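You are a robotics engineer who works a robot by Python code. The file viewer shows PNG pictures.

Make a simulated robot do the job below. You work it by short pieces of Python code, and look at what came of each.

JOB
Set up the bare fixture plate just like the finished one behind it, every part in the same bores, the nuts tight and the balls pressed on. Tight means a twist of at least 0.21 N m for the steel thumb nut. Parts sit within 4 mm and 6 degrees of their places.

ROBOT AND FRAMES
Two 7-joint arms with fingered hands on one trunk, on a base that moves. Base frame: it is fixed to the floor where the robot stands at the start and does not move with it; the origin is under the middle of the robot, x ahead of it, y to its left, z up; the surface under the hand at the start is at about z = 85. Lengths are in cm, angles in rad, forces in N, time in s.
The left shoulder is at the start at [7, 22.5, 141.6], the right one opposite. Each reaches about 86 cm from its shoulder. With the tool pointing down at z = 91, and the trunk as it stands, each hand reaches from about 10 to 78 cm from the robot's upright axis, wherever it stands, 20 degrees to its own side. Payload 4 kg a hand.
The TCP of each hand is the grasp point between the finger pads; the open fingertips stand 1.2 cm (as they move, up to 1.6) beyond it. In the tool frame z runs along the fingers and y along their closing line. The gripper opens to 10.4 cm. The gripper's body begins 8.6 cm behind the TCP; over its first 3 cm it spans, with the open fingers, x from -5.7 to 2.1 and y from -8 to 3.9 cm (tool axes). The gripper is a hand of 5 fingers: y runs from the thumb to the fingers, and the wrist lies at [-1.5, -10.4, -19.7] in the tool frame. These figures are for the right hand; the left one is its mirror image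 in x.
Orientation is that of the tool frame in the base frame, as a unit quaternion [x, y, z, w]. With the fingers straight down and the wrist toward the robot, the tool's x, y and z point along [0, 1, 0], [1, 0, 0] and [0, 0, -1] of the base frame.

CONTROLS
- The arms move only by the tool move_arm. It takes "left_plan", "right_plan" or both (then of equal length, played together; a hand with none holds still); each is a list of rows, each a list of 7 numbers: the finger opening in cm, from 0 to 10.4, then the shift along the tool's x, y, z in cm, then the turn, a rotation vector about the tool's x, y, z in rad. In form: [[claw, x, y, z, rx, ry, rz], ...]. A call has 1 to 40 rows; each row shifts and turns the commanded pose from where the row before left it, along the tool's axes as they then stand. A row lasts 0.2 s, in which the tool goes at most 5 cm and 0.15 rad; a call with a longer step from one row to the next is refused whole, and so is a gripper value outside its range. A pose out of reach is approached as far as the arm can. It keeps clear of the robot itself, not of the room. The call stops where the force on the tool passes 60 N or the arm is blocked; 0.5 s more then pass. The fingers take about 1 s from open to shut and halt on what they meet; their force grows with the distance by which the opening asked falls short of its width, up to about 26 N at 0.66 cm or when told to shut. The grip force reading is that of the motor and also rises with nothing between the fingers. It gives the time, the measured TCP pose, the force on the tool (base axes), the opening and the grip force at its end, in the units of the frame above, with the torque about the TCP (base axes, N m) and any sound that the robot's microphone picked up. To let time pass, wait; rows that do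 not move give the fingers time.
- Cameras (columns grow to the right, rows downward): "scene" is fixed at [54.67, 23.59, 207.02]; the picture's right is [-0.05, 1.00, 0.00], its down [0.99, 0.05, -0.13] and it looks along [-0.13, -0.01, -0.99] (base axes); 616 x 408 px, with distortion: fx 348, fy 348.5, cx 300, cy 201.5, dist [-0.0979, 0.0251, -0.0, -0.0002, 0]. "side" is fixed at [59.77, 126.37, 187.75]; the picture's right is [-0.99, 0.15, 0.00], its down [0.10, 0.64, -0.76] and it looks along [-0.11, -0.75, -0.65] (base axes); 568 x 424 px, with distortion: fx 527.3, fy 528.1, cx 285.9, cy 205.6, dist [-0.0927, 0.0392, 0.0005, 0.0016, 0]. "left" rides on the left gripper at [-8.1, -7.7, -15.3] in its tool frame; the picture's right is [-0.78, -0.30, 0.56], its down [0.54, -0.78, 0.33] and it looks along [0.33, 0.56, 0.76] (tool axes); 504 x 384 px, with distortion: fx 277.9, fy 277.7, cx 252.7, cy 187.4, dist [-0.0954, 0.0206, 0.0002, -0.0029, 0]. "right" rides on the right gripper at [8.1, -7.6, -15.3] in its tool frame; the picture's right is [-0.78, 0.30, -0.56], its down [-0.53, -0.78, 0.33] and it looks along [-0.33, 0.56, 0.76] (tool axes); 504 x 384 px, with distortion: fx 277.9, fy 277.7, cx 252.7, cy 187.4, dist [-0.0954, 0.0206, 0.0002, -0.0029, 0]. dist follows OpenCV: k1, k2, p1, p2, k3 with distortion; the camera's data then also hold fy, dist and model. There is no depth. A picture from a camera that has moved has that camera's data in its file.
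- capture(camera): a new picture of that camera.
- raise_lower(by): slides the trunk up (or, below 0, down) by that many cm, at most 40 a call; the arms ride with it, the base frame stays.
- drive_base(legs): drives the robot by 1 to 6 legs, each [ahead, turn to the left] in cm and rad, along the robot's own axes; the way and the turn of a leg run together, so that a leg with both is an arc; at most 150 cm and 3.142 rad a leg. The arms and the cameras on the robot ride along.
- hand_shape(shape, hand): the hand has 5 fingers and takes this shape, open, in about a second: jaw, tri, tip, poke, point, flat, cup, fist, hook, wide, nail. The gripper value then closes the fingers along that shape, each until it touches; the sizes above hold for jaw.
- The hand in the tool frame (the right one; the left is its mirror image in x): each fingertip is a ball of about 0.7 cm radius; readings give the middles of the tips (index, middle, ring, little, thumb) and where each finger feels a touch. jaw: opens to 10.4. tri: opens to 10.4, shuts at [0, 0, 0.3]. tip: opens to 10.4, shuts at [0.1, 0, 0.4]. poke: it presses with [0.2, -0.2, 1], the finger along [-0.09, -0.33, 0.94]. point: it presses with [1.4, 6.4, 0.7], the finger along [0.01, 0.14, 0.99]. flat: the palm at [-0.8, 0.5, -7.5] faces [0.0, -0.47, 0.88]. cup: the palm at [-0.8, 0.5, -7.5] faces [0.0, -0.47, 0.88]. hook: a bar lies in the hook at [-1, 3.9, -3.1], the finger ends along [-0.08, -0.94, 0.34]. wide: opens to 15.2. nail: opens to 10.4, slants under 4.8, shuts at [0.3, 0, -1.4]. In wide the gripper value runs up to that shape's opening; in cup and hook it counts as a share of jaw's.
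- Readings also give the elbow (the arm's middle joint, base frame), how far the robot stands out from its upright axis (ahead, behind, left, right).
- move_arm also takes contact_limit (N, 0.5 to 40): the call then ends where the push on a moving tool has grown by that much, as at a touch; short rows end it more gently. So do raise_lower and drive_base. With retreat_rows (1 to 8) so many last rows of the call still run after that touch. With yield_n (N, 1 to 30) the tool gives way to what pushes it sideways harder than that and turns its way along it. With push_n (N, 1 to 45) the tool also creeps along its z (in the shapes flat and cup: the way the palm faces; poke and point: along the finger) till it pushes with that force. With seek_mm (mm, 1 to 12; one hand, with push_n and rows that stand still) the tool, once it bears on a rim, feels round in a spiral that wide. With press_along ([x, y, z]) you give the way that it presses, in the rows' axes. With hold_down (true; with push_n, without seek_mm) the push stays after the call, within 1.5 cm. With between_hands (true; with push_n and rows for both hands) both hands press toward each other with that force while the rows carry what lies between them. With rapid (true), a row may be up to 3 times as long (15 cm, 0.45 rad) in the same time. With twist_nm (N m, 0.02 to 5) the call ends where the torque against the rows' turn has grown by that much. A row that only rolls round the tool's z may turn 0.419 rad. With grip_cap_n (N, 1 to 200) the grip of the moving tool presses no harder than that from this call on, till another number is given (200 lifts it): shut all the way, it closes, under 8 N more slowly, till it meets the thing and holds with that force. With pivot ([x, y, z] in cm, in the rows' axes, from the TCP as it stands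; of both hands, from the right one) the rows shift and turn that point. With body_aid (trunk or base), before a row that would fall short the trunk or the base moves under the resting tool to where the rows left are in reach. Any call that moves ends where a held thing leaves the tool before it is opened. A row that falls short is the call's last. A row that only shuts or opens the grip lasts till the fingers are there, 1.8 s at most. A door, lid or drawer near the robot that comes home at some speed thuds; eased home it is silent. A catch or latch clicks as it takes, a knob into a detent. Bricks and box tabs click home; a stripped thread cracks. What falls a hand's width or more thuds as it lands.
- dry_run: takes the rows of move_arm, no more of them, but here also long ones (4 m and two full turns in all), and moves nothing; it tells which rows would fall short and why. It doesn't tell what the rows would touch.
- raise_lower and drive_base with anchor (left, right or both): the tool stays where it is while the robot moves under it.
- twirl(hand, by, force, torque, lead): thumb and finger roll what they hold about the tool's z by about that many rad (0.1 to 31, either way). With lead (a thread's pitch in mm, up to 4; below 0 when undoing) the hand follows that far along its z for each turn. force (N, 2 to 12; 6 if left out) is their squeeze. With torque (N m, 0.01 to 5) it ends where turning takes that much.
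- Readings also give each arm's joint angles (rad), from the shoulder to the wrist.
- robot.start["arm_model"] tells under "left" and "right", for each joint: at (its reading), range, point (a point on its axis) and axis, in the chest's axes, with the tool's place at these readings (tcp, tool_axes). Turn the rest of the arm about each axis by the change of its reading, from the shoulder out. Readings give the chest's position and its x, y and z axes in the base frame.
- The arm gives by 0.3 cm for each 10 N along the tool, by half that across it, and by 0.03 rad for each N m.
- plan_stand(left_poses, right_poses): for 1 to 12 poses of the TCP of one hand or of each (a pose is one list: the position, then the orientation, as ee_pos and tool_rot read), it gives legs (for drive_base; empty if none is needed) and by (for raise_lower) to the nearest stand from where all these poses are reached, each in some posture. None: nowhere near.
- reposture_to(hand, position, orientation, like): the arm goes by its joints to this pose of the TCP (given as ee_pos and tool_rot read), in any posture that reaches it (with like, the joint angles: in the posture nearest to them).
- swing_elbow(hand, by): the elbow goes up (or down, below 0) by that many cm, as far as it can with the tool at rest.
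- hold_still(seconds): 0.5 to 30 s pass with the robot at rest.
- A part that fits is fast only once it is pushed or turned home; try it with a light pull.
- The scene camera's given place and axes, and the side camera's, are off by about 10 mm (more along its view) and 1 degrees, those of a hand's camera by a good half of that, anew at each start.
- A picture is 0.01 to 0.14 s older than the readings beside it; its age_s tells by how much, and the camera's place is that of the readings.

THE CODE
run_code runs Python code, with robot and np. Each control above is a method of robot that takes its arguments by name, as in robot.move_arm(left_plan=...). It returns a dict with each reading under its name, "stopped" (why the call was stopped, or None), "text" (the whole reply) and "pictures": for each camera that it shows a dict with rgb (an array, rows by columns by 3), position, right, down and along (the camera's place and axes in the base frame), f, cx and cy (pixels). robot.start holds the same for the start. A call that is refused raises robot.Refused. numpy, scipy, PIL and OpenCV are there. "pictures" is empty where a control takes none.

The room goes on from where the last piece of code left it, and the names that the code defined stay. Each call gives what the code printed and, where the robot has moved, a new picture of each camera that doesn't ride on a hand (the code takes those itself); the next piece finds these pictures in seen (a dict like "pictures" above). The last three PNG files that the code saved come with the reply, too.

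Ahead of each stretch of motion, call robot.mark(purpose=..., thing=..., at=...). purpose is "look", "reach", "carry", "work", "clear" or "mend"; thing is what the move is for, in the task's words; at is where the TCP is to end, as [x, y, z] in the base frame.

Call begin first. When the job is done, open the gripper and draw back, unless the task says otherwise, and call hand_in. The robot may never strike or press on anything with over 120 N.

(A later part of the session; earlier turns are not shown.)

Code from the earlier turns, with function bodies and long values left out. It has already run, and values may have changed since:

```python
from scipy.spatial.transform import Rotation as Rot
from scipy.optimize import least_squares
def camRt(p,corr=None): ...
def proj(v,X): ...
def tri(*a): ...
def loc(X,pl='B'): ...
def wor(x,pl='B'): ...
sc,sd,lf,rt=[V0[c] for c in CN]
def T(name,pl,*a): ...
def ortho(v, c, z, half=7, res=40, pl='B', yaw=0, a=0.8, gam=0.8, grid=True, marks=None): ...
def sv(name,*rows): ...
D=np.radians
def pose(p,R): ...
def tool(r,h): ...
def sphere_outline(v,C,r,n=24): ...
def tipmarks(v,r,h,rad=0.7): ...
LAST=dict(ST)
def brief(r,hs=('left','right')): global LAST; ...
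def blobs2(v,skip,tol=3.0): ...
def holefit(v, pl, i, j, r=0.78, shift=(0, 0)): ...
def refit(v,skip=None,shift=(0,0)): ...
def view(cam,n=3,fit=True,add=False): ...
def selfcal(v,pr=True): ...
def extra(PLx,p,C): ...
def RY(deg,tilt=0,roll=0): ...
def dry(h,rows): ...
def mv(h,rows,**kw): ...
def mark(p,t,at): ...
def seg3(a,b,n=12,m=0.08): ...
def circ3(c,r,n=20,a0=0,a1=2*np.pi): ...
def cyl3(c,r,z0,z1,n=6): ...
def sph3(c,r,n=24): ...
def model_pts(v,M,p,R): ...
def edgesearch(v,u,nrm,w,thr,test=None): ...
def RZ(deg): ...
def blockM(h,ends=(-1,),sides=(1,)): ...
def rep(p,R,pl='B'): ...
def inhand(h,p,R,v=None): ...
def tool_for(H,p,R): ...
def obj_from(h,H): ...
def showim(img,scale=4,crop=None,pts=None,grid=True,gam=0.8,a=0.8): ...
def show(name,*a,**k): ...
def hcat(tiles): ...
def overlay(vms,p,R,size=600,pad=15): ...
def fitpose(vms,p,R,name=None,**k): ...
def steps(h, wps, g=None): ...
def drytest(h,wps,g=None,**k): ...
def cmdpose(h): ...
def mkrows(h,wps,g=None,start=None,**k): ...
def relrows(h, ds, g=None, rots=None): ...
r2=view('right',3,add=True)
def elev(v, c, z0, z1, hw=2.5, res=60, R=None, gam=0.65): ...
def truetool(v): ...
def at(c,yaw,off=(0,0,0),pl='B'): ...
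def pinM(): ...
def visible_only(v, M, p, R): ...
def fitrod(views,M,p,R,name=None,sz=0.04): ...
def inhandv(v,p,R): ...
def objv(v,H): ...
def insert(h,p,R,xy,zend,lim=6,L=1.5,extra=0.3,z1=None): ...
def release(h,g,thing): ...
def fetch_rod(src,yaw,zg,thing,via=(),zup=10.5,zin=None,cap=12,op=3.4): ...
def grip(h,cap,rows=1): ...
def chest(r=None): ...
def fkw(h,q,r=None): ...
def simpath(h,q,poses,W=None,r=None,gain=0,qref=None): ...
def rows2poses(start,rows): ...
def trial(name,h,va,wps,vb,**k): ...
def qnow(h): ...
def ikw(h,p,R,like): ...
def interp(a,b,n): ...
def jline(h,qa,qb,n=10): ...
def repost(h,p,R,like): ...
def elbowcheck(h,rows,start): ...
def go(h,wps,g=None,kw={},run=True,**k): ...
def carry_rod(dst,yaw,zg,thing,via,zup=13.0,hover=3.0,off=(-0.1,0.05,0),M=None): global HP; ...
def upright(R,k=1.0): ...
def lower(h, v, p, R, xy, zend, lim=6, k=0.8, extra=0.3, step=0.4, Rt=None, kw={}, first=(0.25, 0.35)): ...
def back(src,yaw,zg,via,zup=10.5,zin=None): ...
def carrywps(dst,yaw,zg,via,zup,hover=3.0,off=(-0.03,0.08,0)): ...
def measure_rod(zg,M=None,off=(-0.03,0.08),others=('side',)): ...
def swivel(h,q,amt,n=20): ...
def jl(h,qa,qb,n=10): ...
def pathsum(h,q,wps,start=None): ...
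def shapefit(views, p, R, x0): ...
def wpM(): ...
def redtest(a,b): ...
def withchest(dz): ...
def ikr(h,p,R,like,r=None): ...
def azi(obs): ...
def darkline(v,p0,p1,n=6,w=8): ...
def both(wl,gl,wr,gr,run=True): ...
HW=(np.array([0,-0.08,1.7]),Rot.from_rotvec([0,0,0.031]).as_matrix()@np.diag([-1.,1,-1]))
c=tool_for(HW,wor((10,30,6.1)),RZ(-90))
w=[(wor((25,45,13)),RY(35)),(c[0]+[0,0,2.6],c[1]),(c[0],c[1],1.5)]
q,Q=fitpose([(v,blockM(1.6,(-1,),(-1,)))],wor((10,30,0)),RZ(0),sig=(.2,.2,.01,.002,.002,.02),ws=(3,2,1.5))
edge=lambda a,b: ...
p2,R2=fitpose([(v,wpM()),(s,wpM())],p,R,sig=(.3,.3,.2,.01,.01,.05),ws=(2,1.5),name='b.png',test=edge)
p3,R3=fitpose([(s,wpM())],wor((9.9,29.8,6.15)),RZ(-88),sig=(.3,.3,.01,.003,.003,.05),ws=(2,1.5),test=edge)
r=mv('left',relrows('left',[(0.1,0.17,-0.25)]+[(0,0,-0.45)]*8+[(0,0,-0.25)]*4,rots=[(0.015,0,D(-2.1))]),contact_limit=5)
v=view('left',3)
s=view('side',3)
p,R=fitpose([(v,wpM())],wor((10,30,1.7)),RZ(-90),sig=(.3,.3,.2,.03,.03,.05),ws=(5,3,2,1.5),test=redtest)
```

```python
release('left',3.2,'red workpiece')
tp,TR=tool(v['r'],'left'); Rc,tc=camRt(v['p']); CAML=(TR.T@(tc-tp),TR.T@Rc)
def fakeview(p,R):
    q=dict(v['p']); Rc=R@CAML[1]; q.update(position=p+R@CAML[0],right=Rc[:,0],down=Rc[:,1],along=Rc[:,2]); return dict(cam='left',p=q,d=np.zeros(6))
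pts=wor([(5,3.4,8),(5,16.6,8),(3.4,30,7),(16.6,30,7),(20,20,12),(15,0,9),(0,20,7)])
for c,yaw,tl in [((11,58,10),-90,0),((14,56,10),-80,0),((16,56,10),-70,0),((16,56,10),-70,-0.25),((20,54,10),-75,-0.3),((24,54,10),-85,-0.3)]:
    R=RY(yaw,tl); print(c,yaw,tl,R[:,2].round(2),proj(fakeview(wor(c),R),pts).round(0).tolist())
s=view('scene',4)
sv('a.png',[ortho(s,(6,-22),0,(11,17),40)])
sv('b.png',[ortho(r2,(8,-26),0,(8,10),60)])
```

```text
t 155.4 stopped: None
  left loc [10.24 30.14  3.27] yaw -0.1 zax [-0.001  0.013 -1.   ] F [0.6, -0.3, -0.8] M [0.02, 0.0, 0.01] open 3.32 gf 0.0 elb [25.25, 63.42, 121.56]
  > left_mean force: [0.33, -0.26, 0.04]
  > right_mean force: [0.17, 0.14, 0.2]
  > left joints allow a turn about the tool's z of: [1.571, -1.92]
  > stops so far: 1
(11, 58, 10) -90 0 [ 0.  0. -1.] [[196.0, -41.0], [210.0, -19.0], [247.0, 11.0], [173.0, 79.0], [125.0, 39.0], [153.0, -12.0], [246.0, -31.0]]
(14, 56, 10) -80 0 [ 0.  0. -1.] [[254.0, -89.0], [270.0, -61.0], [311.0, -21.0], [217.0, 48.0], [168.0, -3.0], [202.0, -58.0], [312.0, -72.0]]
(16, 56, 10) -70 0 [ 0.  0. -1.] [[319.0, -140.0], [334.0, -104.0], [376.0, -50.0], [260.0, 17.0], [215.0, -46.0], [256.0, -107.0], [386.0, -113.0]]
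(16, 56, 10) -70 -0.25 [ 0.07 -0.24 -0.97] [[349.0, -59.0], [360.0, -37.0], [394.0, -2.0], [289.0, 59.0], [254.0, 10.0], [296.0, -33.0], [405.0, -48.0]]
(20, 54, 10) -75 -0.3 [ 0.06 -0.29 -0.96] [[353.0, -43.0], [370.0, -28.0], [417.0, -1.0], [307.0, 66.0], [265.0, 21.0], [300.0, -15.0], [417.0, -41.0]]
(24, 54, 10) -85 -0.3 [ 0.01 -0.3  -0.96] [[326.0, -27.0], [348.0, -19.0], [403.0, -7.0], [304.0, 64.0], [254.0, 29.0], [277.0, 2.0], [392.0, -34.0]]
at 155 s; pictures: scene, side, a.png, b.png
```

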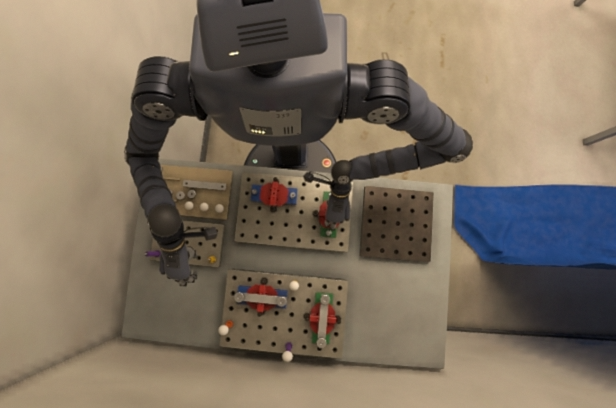

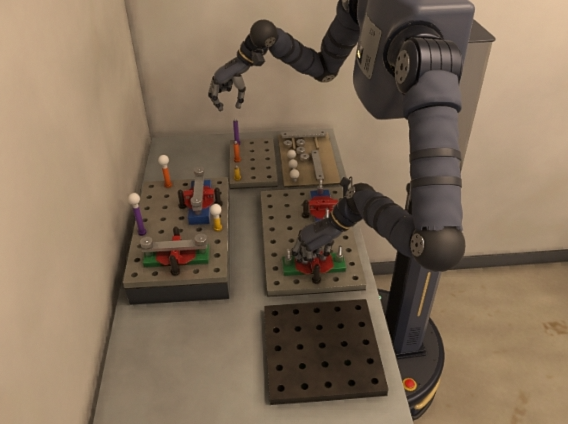

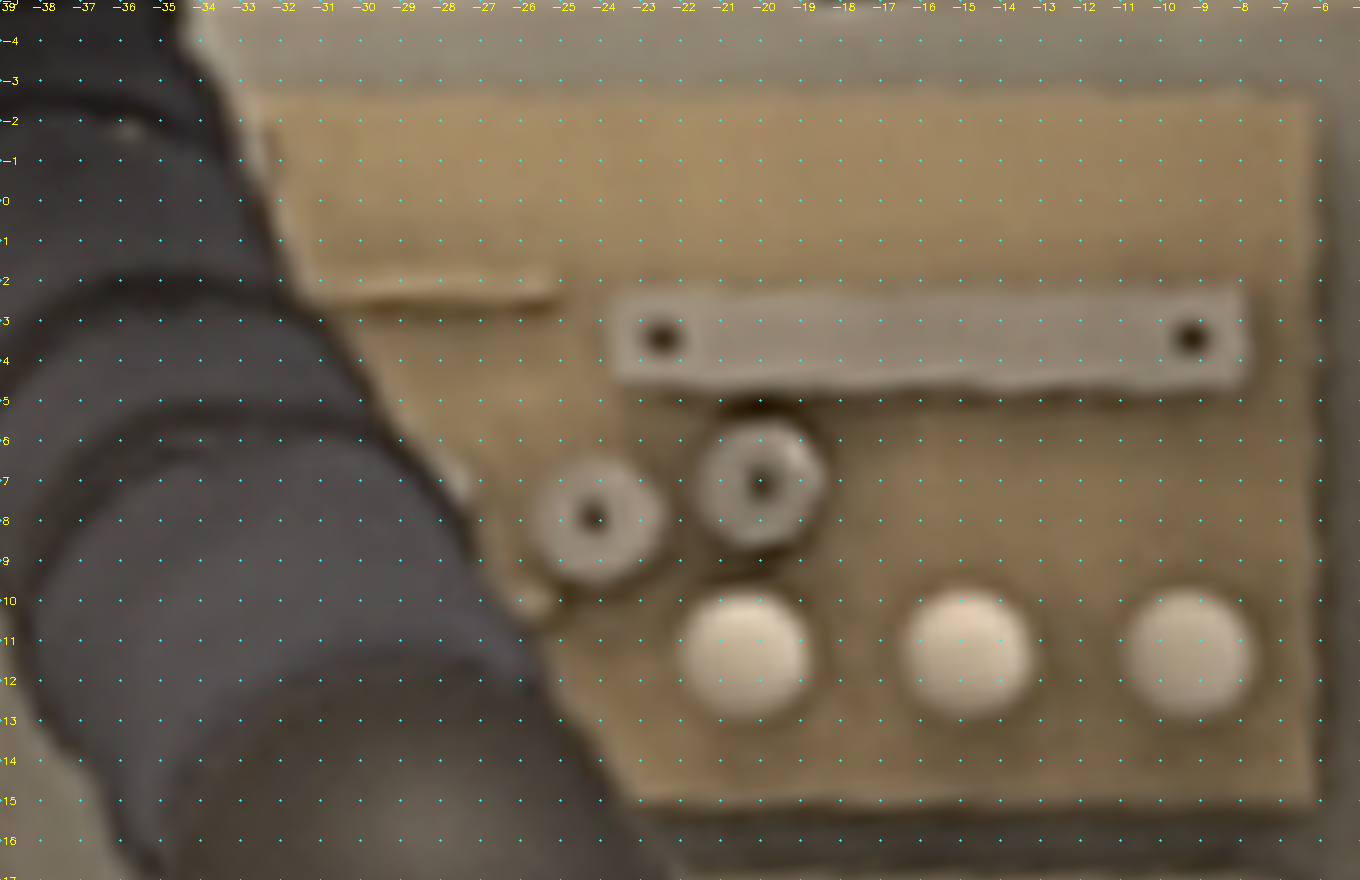

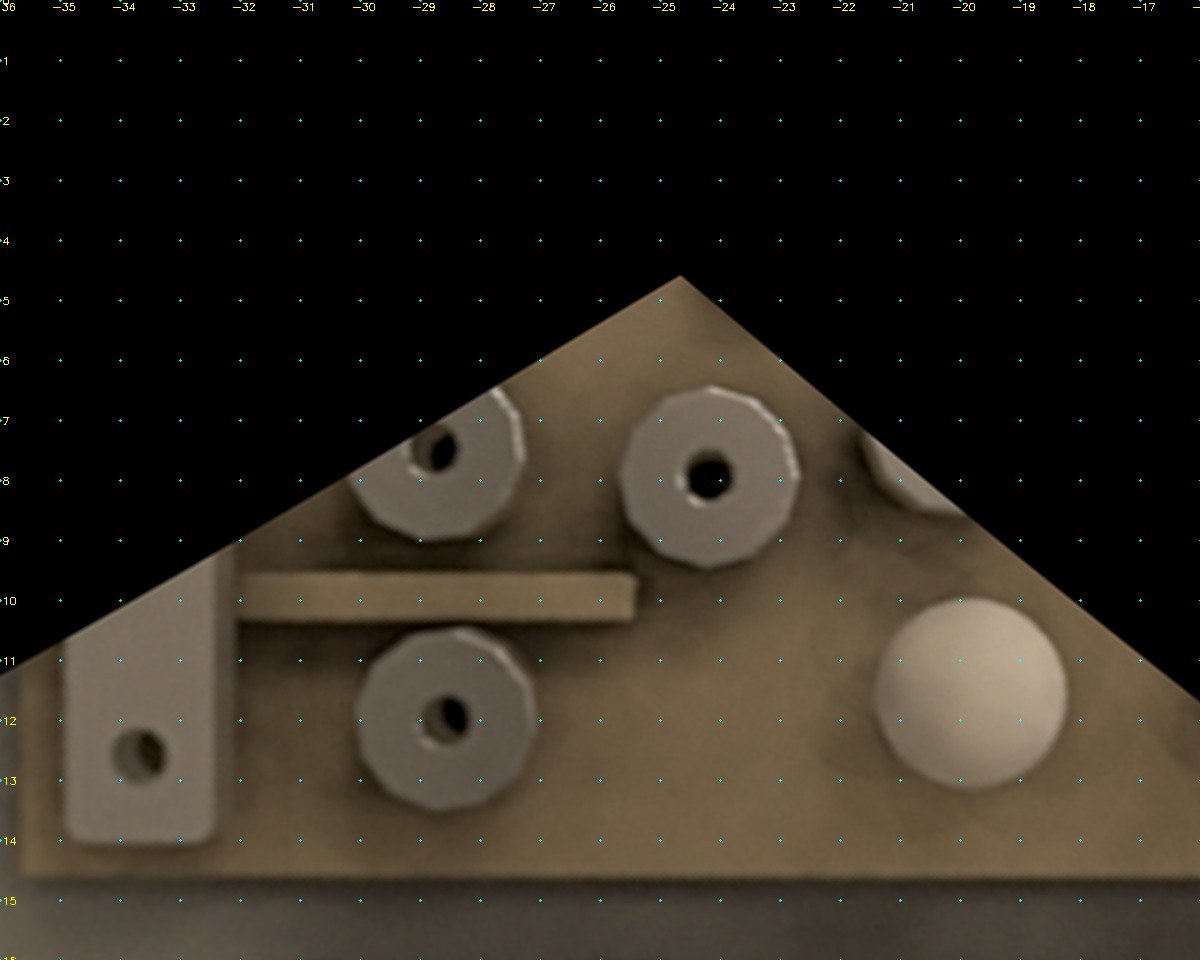

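```python
for c,yaw,tl in [((14,52,10),-90,-0.45),((18,52,10),-95,-0.45),((20,52,12),-95,-0.5),((22,52,14),-100,-0.45)]:
    R=RY(yaw,tl); print(c,yaw,tl,proj(fakeview(wor(c),R),pts).round(0).tolist())
tp,TR=tool(LAST,'left')
wl=[(tp+[0,0,6.5],TR,3),(wor((15,42,13)),RY(-40,-0.1)),(wor((18,53,11)),RY(-92,-0.45))]
wr=[(wor((12,-28,13)),RY(-65)),(wor((6,-33.5,6)),RY(-90),3),(wor((6,-33.5,3.5)),RY(-90),2)]
both(wl,None,wr,4.4,run=False)
st=cmdpose('right'); q=pathsum('right',qnow('right'),wr,st)
q=pathsum('right',q,[(wor((6,-33.5,0.5)),RY(-90))])
q=pathsum('right',q,[(wor((6,-33.5,6)),RY(-90)),(wor((7,-12,10)),RY(-30)),(wor((5,10,10.5)),RY(0)),(wor((5,10,6)),RY(0))])
T('strapB h2','B',(r2,(192.3,351.3)),(rt,(184,356)),(sc,(152.7,205)))
T('strapB h1','B',(sc,(158,169.2)),(sd,(322,131.8)))
T('nut2','B',(r2,(44.3,328.3)),(rt,(112.3,363.5)),(sc,(179.8,194.7)),(sd,(300.5,148.8)))
T('nut4','B',(r2,(138.7,317.8)),(rt,(154,347)),(sc,(166.5,204.7)))
```

```text
(14, 52, 10) -90 -0.45 [[286.0, 55.0], [297.0, 66.0], [330.0, 83.0], [248.0, 144.0], [212.0, 110.0], [246.0, 79.0], [331.0, 55.0]]
(18, 52, 10) -95 -0.45 [[284.0, 56.0], [300.0, 62.0], [340.0, 71.0], [260.0, 135.0], [217.0, 105.0], [244.0, 80.0], [334.0, 49.0]]
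(20, 52, 12) -95 -0.5 [[304.0, 67.0], [322.0, 73.0], [366.0, 82.0], [285.0, 143.0], [241.0, 114.0], [263.0, 91.0], [357.0, 60.0]]
(22, 52, 14) -100 -0.45 [[293.0, 71.0], [314.0, 77.0], [363.0, 84.0], [288.0, 145.0], [239.0, 119.0], [253.0, 95.0], [348.0, 64.0]]
  sim elbow y min 63.8 max 71.8, z min 122.0, wrist y min 35.3, margin 0.01, end [ 38.  67. 137.] [ 1.29  1.06 -2.46  1.08  0.08  1.34  0.51]
  sim elbow y min -23.4 max -12.5, z min 115.6, wrist y min -19.4, margin 0.04, end [  3. -13. 118.] [-0.69  0.17  0.33  2.02 -0.31 -1.34  1.56]
17 every row is in reach
   elbow y -23.4..-12.6 zmin 115.6 margin 0.04 end [  3. -13. 118.] [-0.69  0.18  0.33  2.02 -0.31 -1.34  1.56]
   elbow y -12.3..-12.3 zmin 117.0 margin 0.49 end [  4. -12. 117.] [-0.66  0.17  0.31  1.92 -0.34 -1.27  1.59]
   elbow y -16.0..-8.3 zmin 117.2 margin 0.12 end [  2.  -8. 118.] [-0.7   0.11 -0.76  2.07 -0.91 -1.05  0.95]
strapB h2 [ 12.59 -33.62   0.05] w [ 40.45 -30.37  87.24] [0.05 0.05 0.02]
strapB h1 [ -0.58 -33.46   0.44] w [ 27.31 -29.49  87.62] [0.05 0.05]
nut2 [  7.97 -24.17  -0.06] w [ 36.35 -20.68  87.12] [0.05 0.04 0.04 0.05]
nut4 [ 12.02 -28.58  -0.14] w [ 40.15 -25.31  87.05] [0.05 0.05 0.04]
at 155 s; pictures: scene, side
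```

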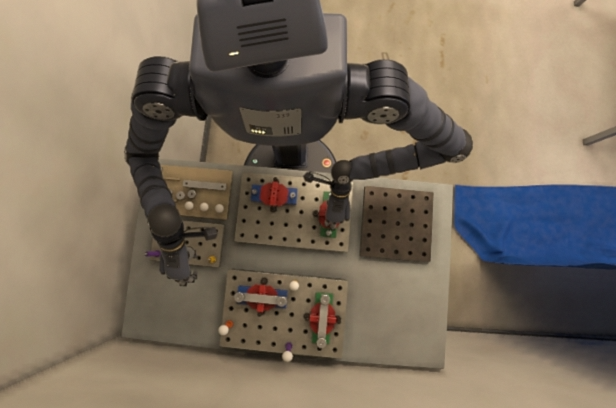

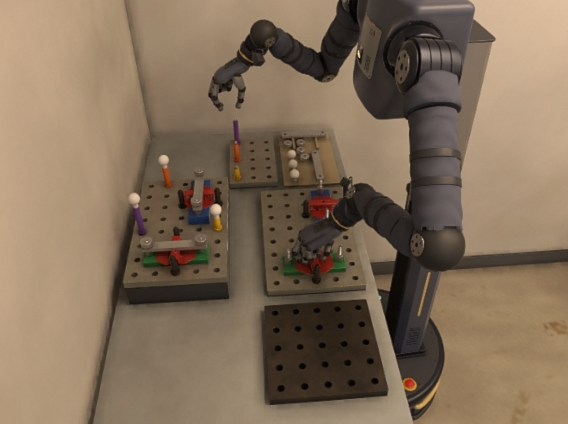

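```python
wl=[(tp+[0,0,6.5],TR,3),(wor((13,44,12)),RY(-8)),(wor((17,62,11)),RY(-20))]
wr=[(wor((20,-22,17)),RY(-40)),(wor((7,-32.5,8)),RY(-85),3),(wor((6,-33.55,3.2)),RY(-90),2)]
mark('reach','strap',wor((6,-33.55,0.3)))
r=both(wl,None,wr,3.7)
v=view('right',4); vs1=v
show('a.png',v['p']['rgb'],3)
```

```text
sim elbow y min 63.7 max 72.1, z min 121.9, wrist y min 35.3, margin 0.16, end [ 23.  72. 143.] [ 0.17  1.59 -1.11  1.72 -0.23  0.12  1.48]
  sim elbow y min -23.6 max -12.0, z min 115.7, wrist y min -19.4, margin 0.08, end [  4. -12. 117.] [-0.68  0.16  0.34  2.01 -0.32 -1.33  1.54]
16 every row is in reach
t 159.2 stopped: None
  left loc [16.96 62.03 11.05] yaw -20.0 zax [-0.001  0.002 -1.   ] F [0.6, 0.4, -0.1] M [0.0, -0.02, -0.01] open 3.33 gf 0.1 elb [22.81, 72.19, 142.59]
  right loc [  5.99 -33.63   3.27] yaw -89.8 zax [ 0.004 -0.002 -1.   ] F [0.0, -0.8, -0.6] M [-0.01, 0.0, 0.02] open 3.35 gf 0.0 elb [3.4, -13.62, 117.82]
  > left joints allow a turn about the tool's z of: [4.887, -2.967]
  > right joints allow a turn about the tool's z of: [3.84, -1.396]
  > stops so far: 1
right bores 0
at 159 s; pictures: scene, side, a.png
```

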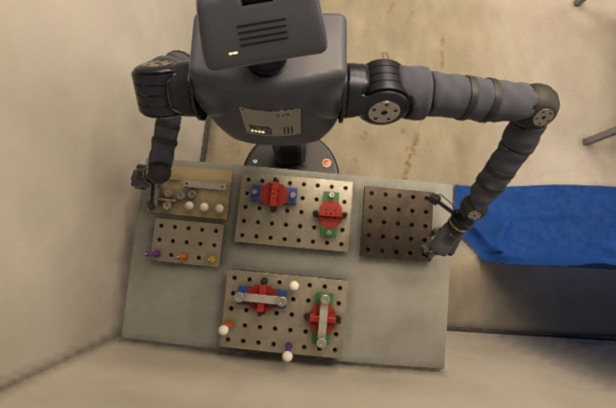

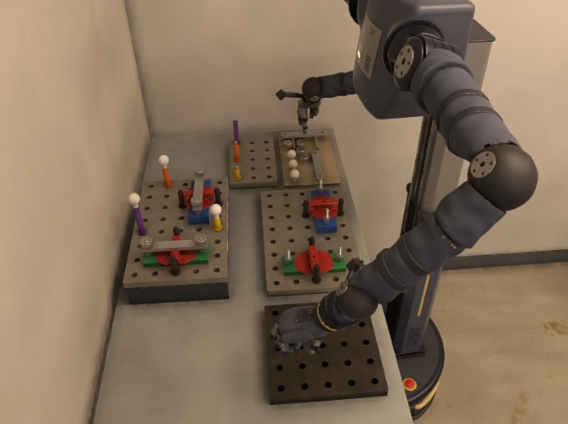

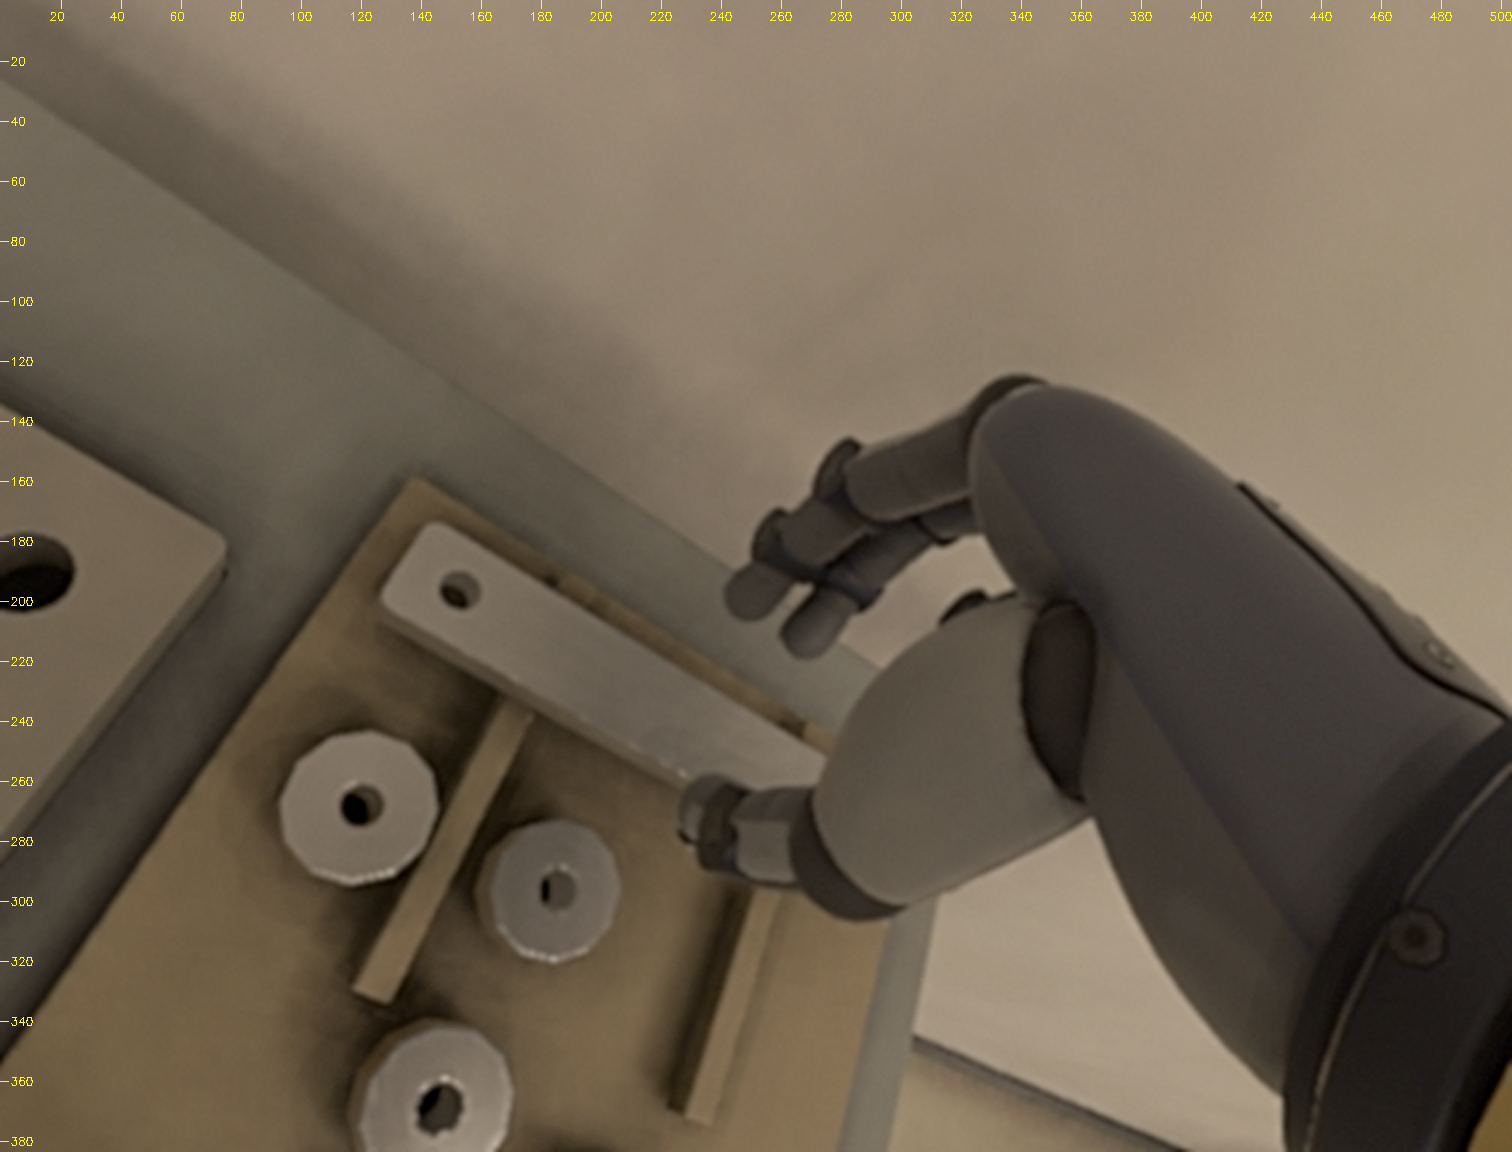

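```python
def strapM(t=1.0,side=None,hr=0.46):
    M=[]
    for s in(1,-1): M+=seg3((-7.7,s*1.2,t),(7.7,s*1.2,t),24,.02)+seg3((s*8,-0.9,t),(s*8,0.9,t),6)+circ3((s*6.6,0,t),hr,14)
    if side: M+=seg3((-7.7,side*1.2,0),(7.7,side*1.2,0),24,.02)
    return M
def nutM(): return circ3((0,0,1.6),1.47,30)+circ3((0,0,1.6),0.45,12)
T('strapB h2','B',(vs1,(153.2,196.3)),(r2,(192.3,351.3)),(rt,(184,356)),(sc,(152.7,205)))
T('nut4','B',(vs1,(120.3,268)),(r2,(138.7,317.8)),(rt,(154,347)))
T('nut3','B',(vs1,(185.5,296)),(r2,(92.3,375.5)),(rt,(139.5,379)))
T('nut2','B',(vs1,(146.5,369)),(r2,(44.3,328.3)),(rt,(112.3,363.5)))
T('rail end','B',(vs1,(117.3,329.3)),(r2,(88.3,310.5)))
T('rail end2','B',(vs1,(129.3,334)),(r2,(80,318.7)))
T('tray corner','B',(vs1,(138,159)),(r2,(222.7,343)))
p,R=fitpose([(vs1,strapM()),(r2,strapM()),(rt,strapM()),(sd,strapM())],wor((6,-33.55,-0.8)),RZ(0),sig=(.3,.3,.3,.003,.003,.03),ws=(3,2,1.5),name='b.png'); rep(p,R)
sv('a.png',[ortho(vs1,(8,-30),0.2,(7,7),50),ortho(r2,(8,-30),0.2,(7,7),50)])
```

```text
strapB h2 [ 12.57 -33.54   0.31] w [ 40.43 -30.29  87.5 ] [0.11 0.03 0.08 0.05]
nut4 [ 12.   -28.6   -0.09] w [ 40.13 -25.32  87.1 ] [0.08 0.04 0.08]
nut3 [  7.54 -28.67   0.25] w [ 35.67 -25.15  87.44] [0.11 0.07 0.04]
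nut2 [  7.93 -24.18   0.05] w [ 36.31 -20.69  87.23] [0.09 0.05 0.09]
rail end [ 10.33 -25.54  -0.34] w [ 38.63 -22.18  86.85] [0.02 0.02]
rail end2 [  9.62 -25.52  -0.16] w [ 37.92 -22.12  87.03] [0.04 0.04]
tray corner [ 14.8  -36.23  -1.18] w [ 42.51 -33.1   86.01] [0.01 0.01]
fit [-0.038 -0.043  0.156 -0.002 -0.003  0.007] sd [0.011 0.025 0.044 0.005 0.007 0.004] n [55, 31, 35, 81] med res px 0.29
obj loc [  5.96 -33.59  -0.64] yaw 0.40 up [-0.003  0.002  1.   ]
at 159 s; pictures: b.png, a.png
```

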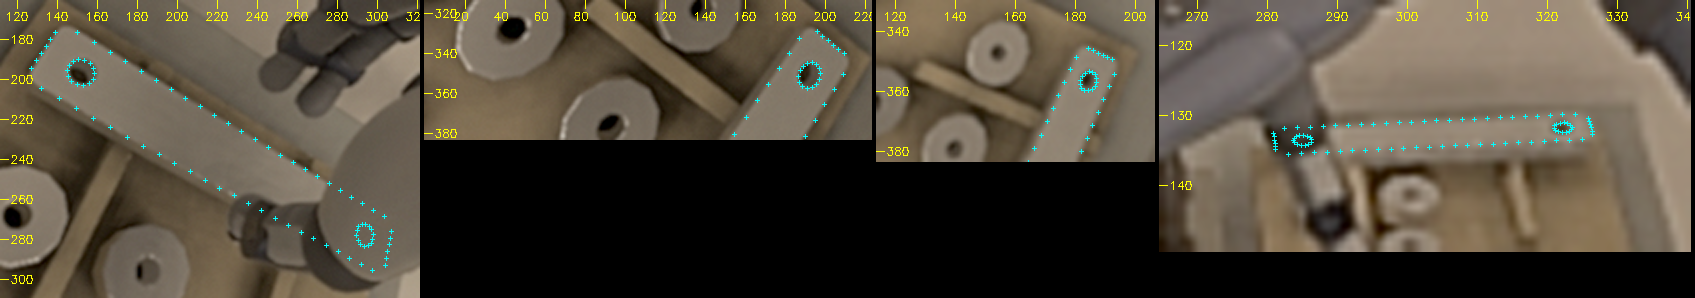

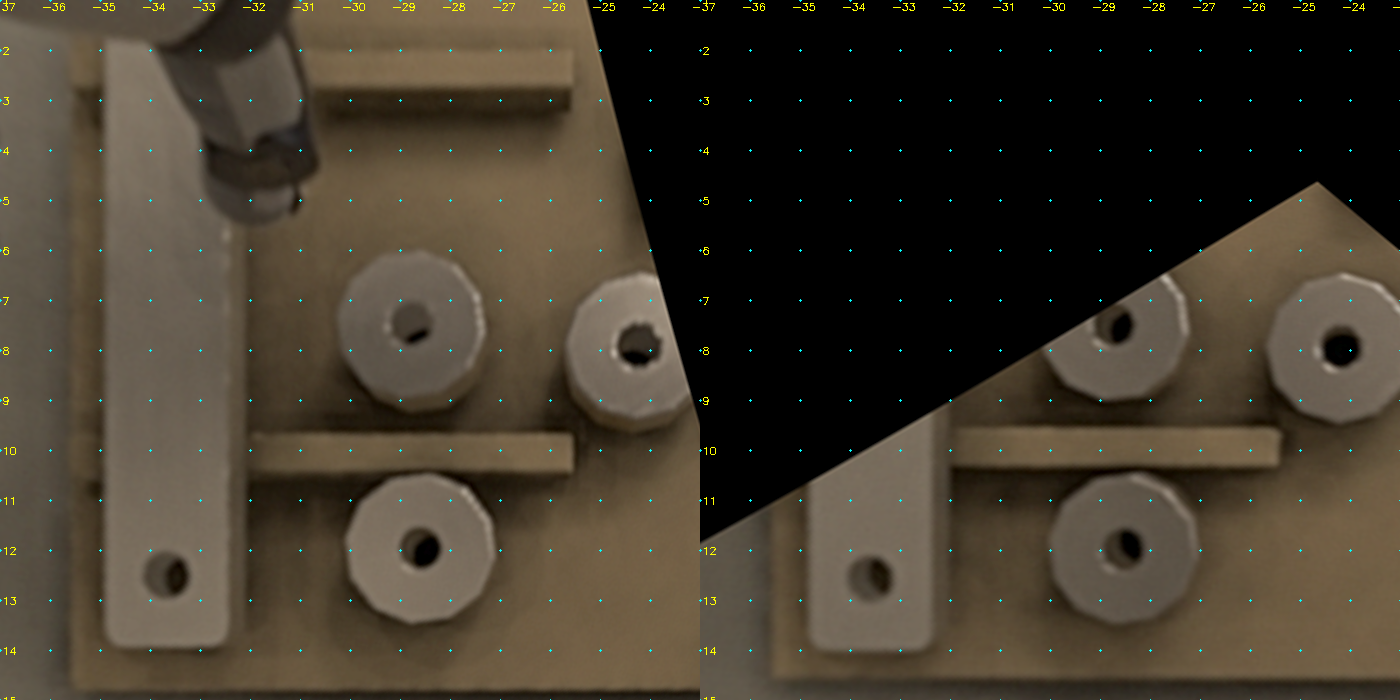

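```python
TS=0.8
r=mv('right',relrows('right',[(-0.02,0.0,-0.7),(0,0,-0.9),(0,0,-0.7),(0,0,-0.4),(0,0,-0.25)]),contact_limit=4)
grip('right',16)
mark('carry','strap',wor((5,10,5.7)))
r=mv('right',[[0,0,0,-d,0,0,0] for d in (0.4,0.8,1.0,0.6)])
v=view('right',3); s=view('side',3)
tp,TR=truetool(v)
p,R=fitpose([(v,strapM(TS,1)),(s,strapM(TS,1))],tp+[0,0,-0.74],RZ(0),sig=(.3,.3,.15,.05,.03,.05),ws=(6,4,2,1.5),name='b.png'); rep(p,R); HS=inhandv(v,p,R); print(HS)
```

```text
t 160.8 stopped: None
  right loc [  5.94 -33.5    0.21] yaw -89.8 zax [ 0.006 -0.002 -1.   ] F [-1.0, 0.6, 0.2] M [-0.01, 0.0, 0.01] open 3.35 gf 0.1 elb [4.35, -13.92, 117.81]
  > right joints allow a turn about the tool's z of: [3.665, -6.109]
  > stops so far: 1
t 161.9 stopped: None
  right loc [  5.92 -33.48   0.25] yaw -89.8 zax [ 0.004 -0.002 -1.   ] F [0.0, -0.7, -0.3] M [-0.06, 0.0, -0.05] open 1.58 gf 15.8 elb [4.35, -13.92, 117.81]
  > left_mean force: [0.05, -0.23, 0.15]
  > right_mean force: [0.13, -0.55, 0.24]
  > right_touch: [[0.91, 0.95, 0.53], [-0.97, 1.02, 0.39], -, -, [-0.08, -1.43, 0.35]]
  > right joints allow a turn about the tool's z of: [3.665, -6.109]
  > stops so far: 1
[[0.92, 1.47, 0.59], [-0.87, 1.46, 0.44], [-2.48, -0.67, -5.77], [-3.61, -0.83, -6.32], [-0.04, -1.92, 0.26]]
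t 163.2 stopped: None
  right loc [  6.03 -33.61   3.03] yaw -89.8 zax [ 0.004 -0.002 -1.   ] F [0.1, 0.4, -1.1] M [0.02, 0.02, -0.01] open 1.5 gf 15.9 elb [3.1, -14.27, 118.51]
  > right_touch: [[0.92, 1.04, 0.52], [-0.89, 1.07, 0.43], -, -, [0.03, -1.31, 0.31]]
  > right joints allow a turn about the tool's z of: [3.84, -1.396]
  > stops so far: 1
right bores 0
fit [-0.139  0.123 -0.034 -0.056  0.08  -0.035] sd [0.015 0.03  0.037 0.024 0.007 0.005] n [37, 105] med res px 0.31
obj loc [  5.89 -33.49   2.26] yaw -2.11 up [0.081 0.054 0.995]
(array([-0.141, -0.125,  0.773]), array([[ 0.996,  0.035,  0.085],
       [ 0.039, -0.998, -0.052],
       [ 0.083,  0.055, -0.995]]))
at 163 s; pictures: scene, side, b.png
```

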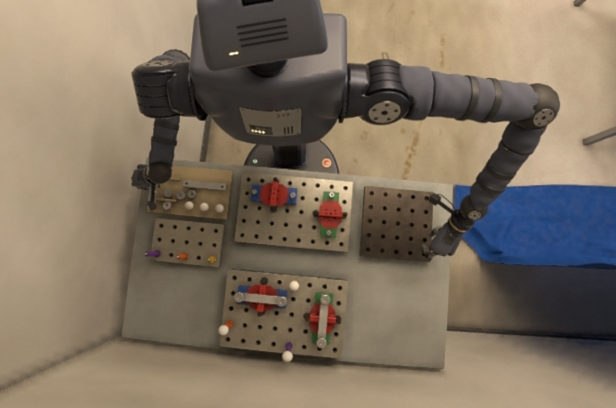

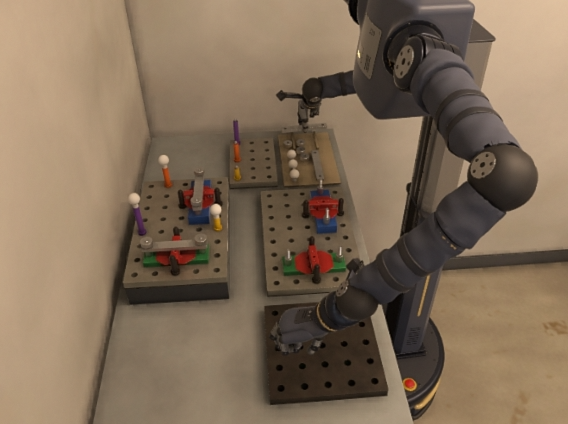

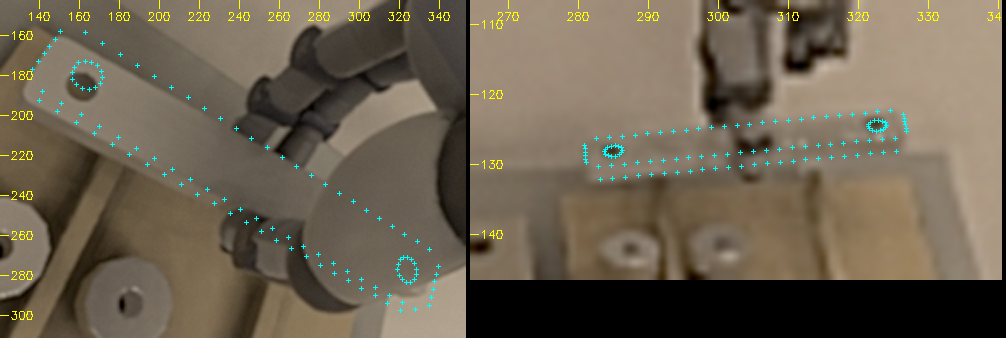

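```python
X,e=tri((v,(161.2,185.7)),(s,(285,128.2))); print(loc(X),e)
R0=Rot.from_rotvec(RZ(0)@[0,0.05,0]).as_matrix()@RZ(-1); p0=X-R0@[6.6,0,TS]
p,R=fitpose([(v,strapM(TS,1)),(s,strapM(TS,1))],p0,R0,sig=(.3,.3,.15,.05,.03,.05),ws=(4,3,2,1.5),thr=2.5,name='b.png'); rep(p,R); HS=inhandv(v,p,R); print(HS)
sv('a.png',hcat([showim(v['p']['rgb'],6,(120,140,300,300),gam=0.6),showim(s['p']['rgb'],10,(272,105,335,145),a=1.5)]))
```

```text
[ 12.554 -33.104   2.845] [np.float64(0.022613027204374178), np.float64(0.02261302720439098)]
fit [-0.05   0.162  0.249 -0.03   0.027 -0.022] sd [0.012 0.031 0.037 0.024 0.007 0.004] n [54, 107] med res px 0.36
obj loc [  5.89 -32.83   2.63] yaw -2.29 up [0.078 0.03  0.997]
(array([-0.144, -0.783,  0.405]), array([[ 0.996,  0.04 ,  0.082],
       [ 0.042, -0.999, -0.028],
       [ 0.081,  0.031, -0.996]]))
at 163 s; pictures: b.png, a.png
```

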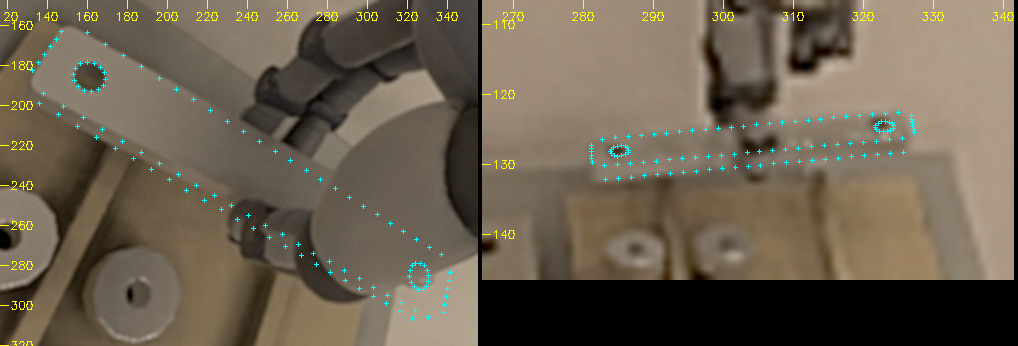

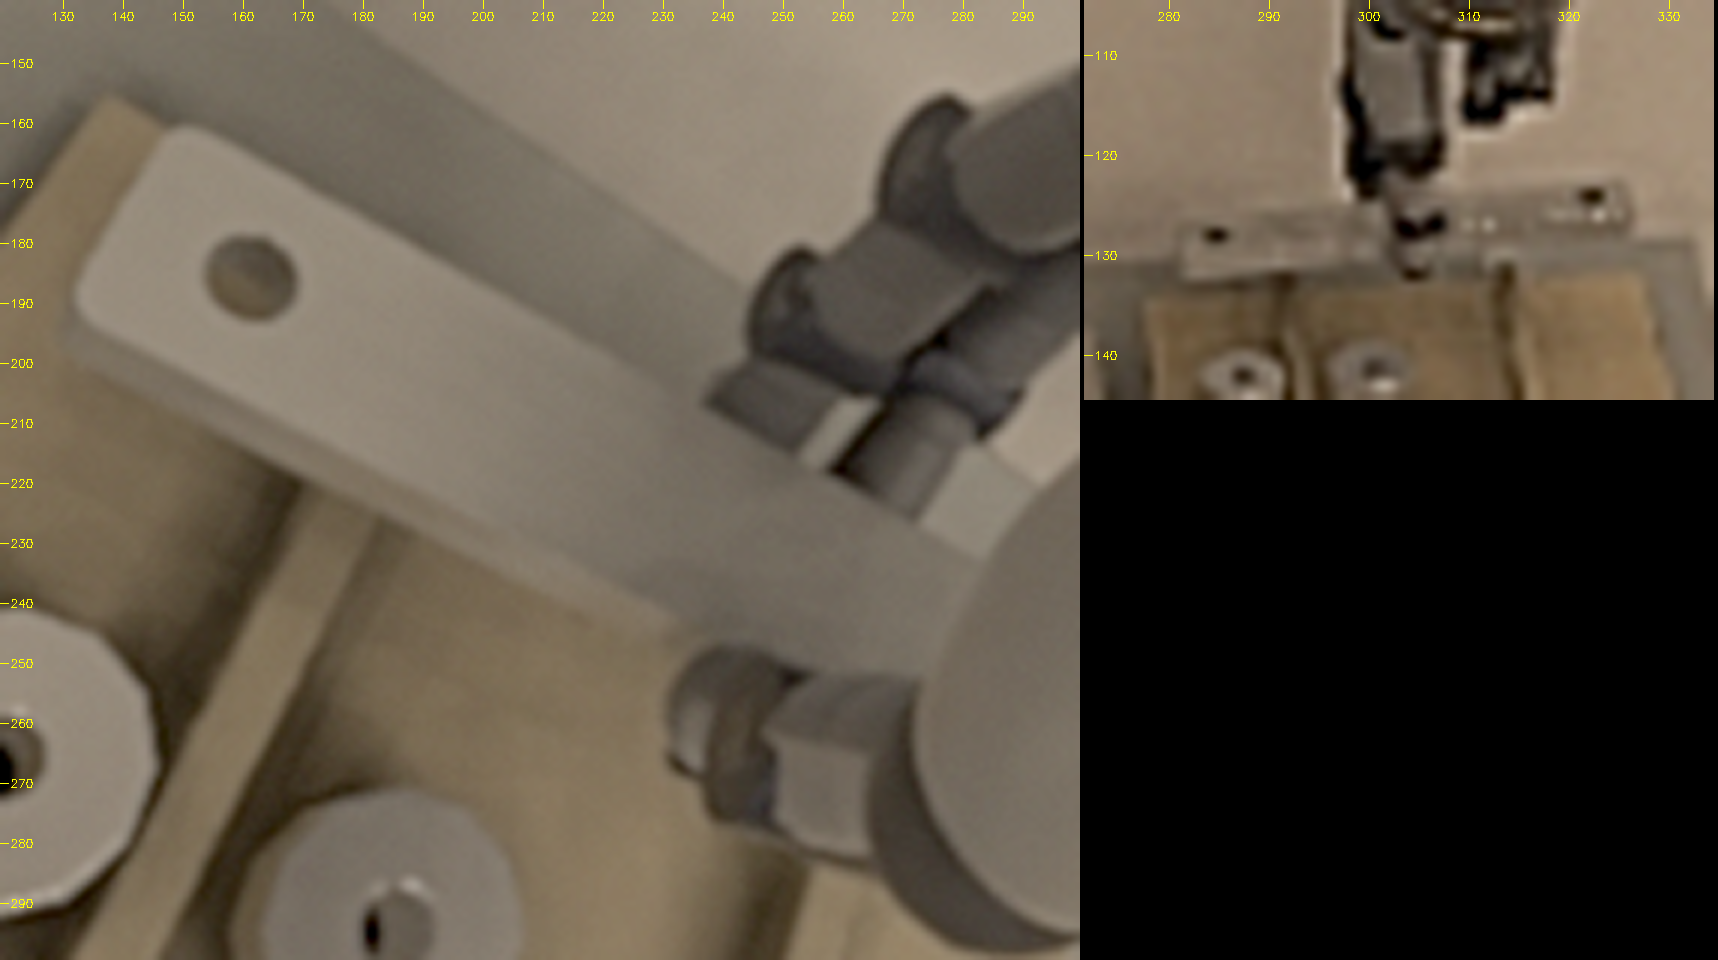

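```python
def fit2(vms,p,R,sig,ws=(4,3,2,1.5),thr=3,test=None,pts=(),start=None,name=None,pr=True):
    # edges (robust) + marked points + firm priors about (p,R)
    p0,R0=np.array(p,float),R.copy(); sig=np.array(sig); x=np.zeros(6) if start is None else np.array(start,float)
    PR=lambda x:(p0+R0@x[:3],R0@Rot.from_rotvec(x[3:]).as_matrix())
    def fp(x):
        q,Q=PR(x); return np.concatenate([x/sig]+[(proj(v,q+Q@np.array(a))[0]-uv)/sg for v,a,uv,sg in pts])
    if pts: x=least_squares(fp,x,x_scale=sig).x
    for w in ws:
        E=[]
        for v,M in vms:
            u,n=model_pts(v,M,*PR(x)); e,ok=edgesearch(v,u,n,w if v['cam'] in('left','right') else min(w,1.5),thr,test); E.append((e,n,ok))
        def fe(x): return np.concatenate([((model_pts(v,M,*PR(x))[0]-e)*n).sum(1)[ok] for (v,M),(e,n,ok) in zip(vms,E)])
        for it in range(3):
            c=max(0.5,w/3); W=1/np.sqrt(1+(fe(x)/c)**2)**(1 if it else 0.5)
            s=least_squares(lambda x:np.r_[fp(x),W*fe(x)/0.8],x,x_scale=sig,max_nfev=4); x=s.x
    if pr: print('fit',x.round(3),'sd',np.sqrt(np.diag(np.linalg.inv(s.jac.T@s.jac))).round(3),'n',[int(e[2].sum()) for e in E],'med %.2f'%np.median(np.abs(fe(x))))
    if name: sv(name,overlay(vms,*PR(x),size=900))
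    return PR(x)
def strapM(t=0.8,side=None,hr=0.47,hw=1.22,span=(-7.6,7.6),ends=(1,-1)):
    M=[]
    for s in(1,-1): M+=seg3((span[0],s*hw,t),(span[1],s*hw,t),int((span[1]-span[0])*2.5),.02)
    for s in ends: M+=seg3((s*8,-0.8,t),(s*8,0.8,t),6)+circ3((s*6.6,0,t),hr,18)
    if side: M+=seg3((span[0],side*hw,0),(span[1],side*hw,0),int((span[1]-span[0])*2),.02)
    return M
MH=strapM(side=1,span=(0.8,7.6),ends=(1,))+seg3((-1.5,-1.22,.8),(0.8,-1.22,.8),6)
tp,TR=truetool(v); p0=tp+TR@[0,-0.13,0.75]
p,R=fit2([(v,MH),(s,strapM(side=1))],p0,RZ(0),(.1,.06,.1,.05,.1,.05),pts=[(v,(6.6,0,.8),(161.3,185.8),0.5),(s,(6.6,0,.8),(284.8,128),0.3),(s,(-6.6,0,.8),(322.4,124.1),0.3)],name='b.png'); rep(p,R); HS=inhandv(v,p,R); print(HS)
```

```text
fit [-0.117  0.053 -0.007  0.045  0.022  0.061] sd [0.014 0.028 0.039 0.014 0.008 0.006] n [75, 146] med 0.25
obj loc [  5.92 -33.43   2.28] yaw 3.53 up [ 0.023 -0.045  0.999]
(array([-0.117, -0.184,  0.757]), array([[ 0.998, -0.058,  0.027],
       [-0.059, -0.997,  0.046],
       [ 0.024, -0.048, -0.999]]))
at 163 s; pictures: b.png
```

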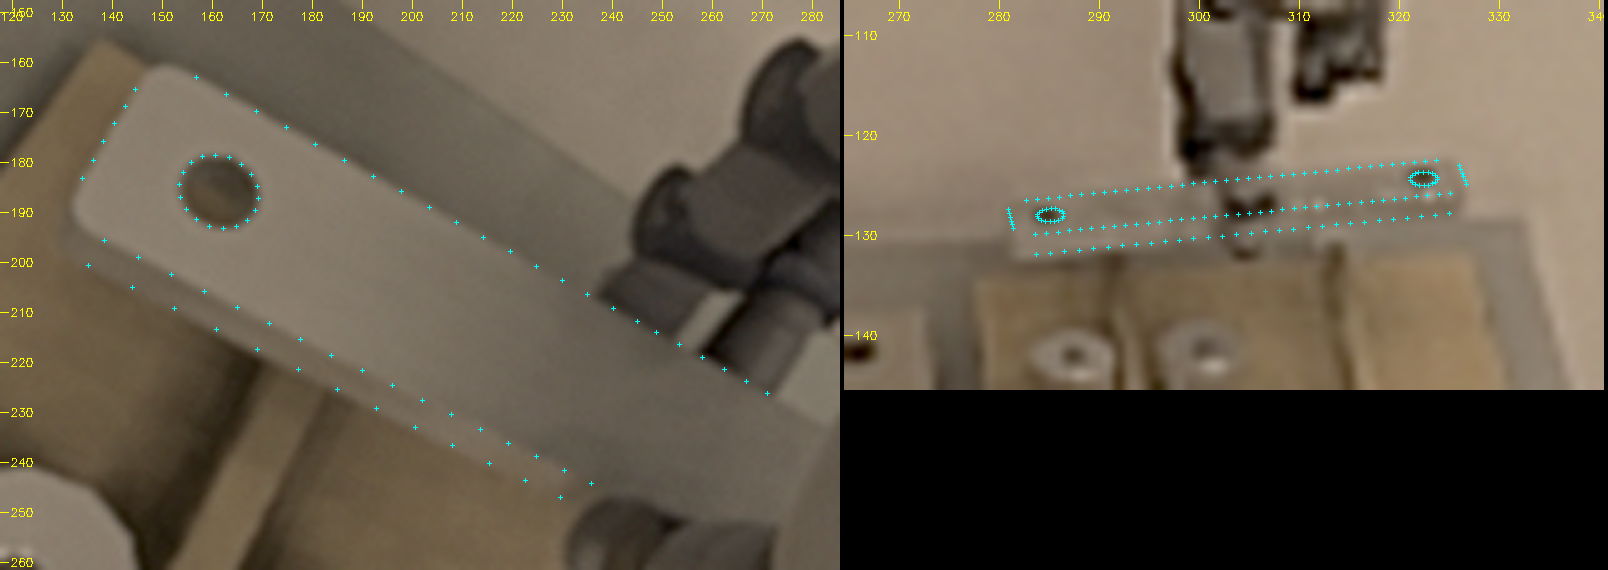

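```python
HS=(np.array([-0.1,-0.17,0.76]),Rot.from_rotvec([0,0,-0.055]).as_matrix()@Rot.from_rotvec([0,-0.025,0]).as_matrix()@np.diag([1.,-1,-1])); print(HS[1])
c=tool_for(HS,wor((5,10,8.2)),RZ(90)); print(loc(c[0]),c[1][:,2])
w=[(wor((6.3,-31,7)),RY(-85),3),(wor((8,-14,10.2)),RY(-35)),(c[0]+RZ(0)@[0.3,-2,1.3],c[1]),(c[0],c[1],1.2)]
r=go('right',w)
v=view('right',4,add=True); s=view('side',4); s2=view('scene',4)
p0,R0=objv(v,HS); rep(p0,R0)
hs=[p0+R0@[e*6.6,0,.8] for e in (1,-1)]
sv('a.png',hcat([showim(v['p']['rgb'],5,(110,130,300,310),proj(v,hs),gam=0.65)]))
sv('b.png',hcat([showim(s['p']['rgb'],12,(295,160,350,235),proj(s,hs),a=1.2),showim(s2['p']['rgb'],12,(240,170,305,215),proj(s2,hs),a=1.2)]))
```

```text
[[ 0.998 -0.055  0.025]
 [-0.055 -0.998 -0.001]
 [ 0.025  0.    -1.   ]]
[ 5.175 10.071  8.962] [ 0.001  0.025 -1.   ]
  sim elbow y min -18.0 max -9.2, z min 117.4, wrist y min -18.9, margin 0.12, end [  3.  -9. 117.] [-0.68  0.13 -0.83  2.16 -0.91 -1.17  0.98]
t 167.3 stopped: None
  right loc [5.29 9.94 8.89] yaw -3.2 zax [ 0.     0.027 -1.   ] F [-0.2, -0.5, -1.5] M [-0.01, -0.02, -0.02] open 1.5 gf 16.0 elb [5.64, -11.61, 115.83]
  > right_touch: [[0.95, 1.06, 0.47], [-0.94, 1.11, 0.39], -, -, [0.17, -1.28, 0.28]]
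  > right joints allow a turn about the tool's z of: [0.524, -5.76]
  > stops so far: 1
right bores 13 rms before 0.55 after 0.08 d [-0.049  0.023  0.023 -0.001 -0.001  0.002]
obj loc [5.07 9.9  8.06] yaw 89.87 up [ 0.002 -0.003  1.   ]
at 167 s; pictures: scene, side, a.png, b.png
```

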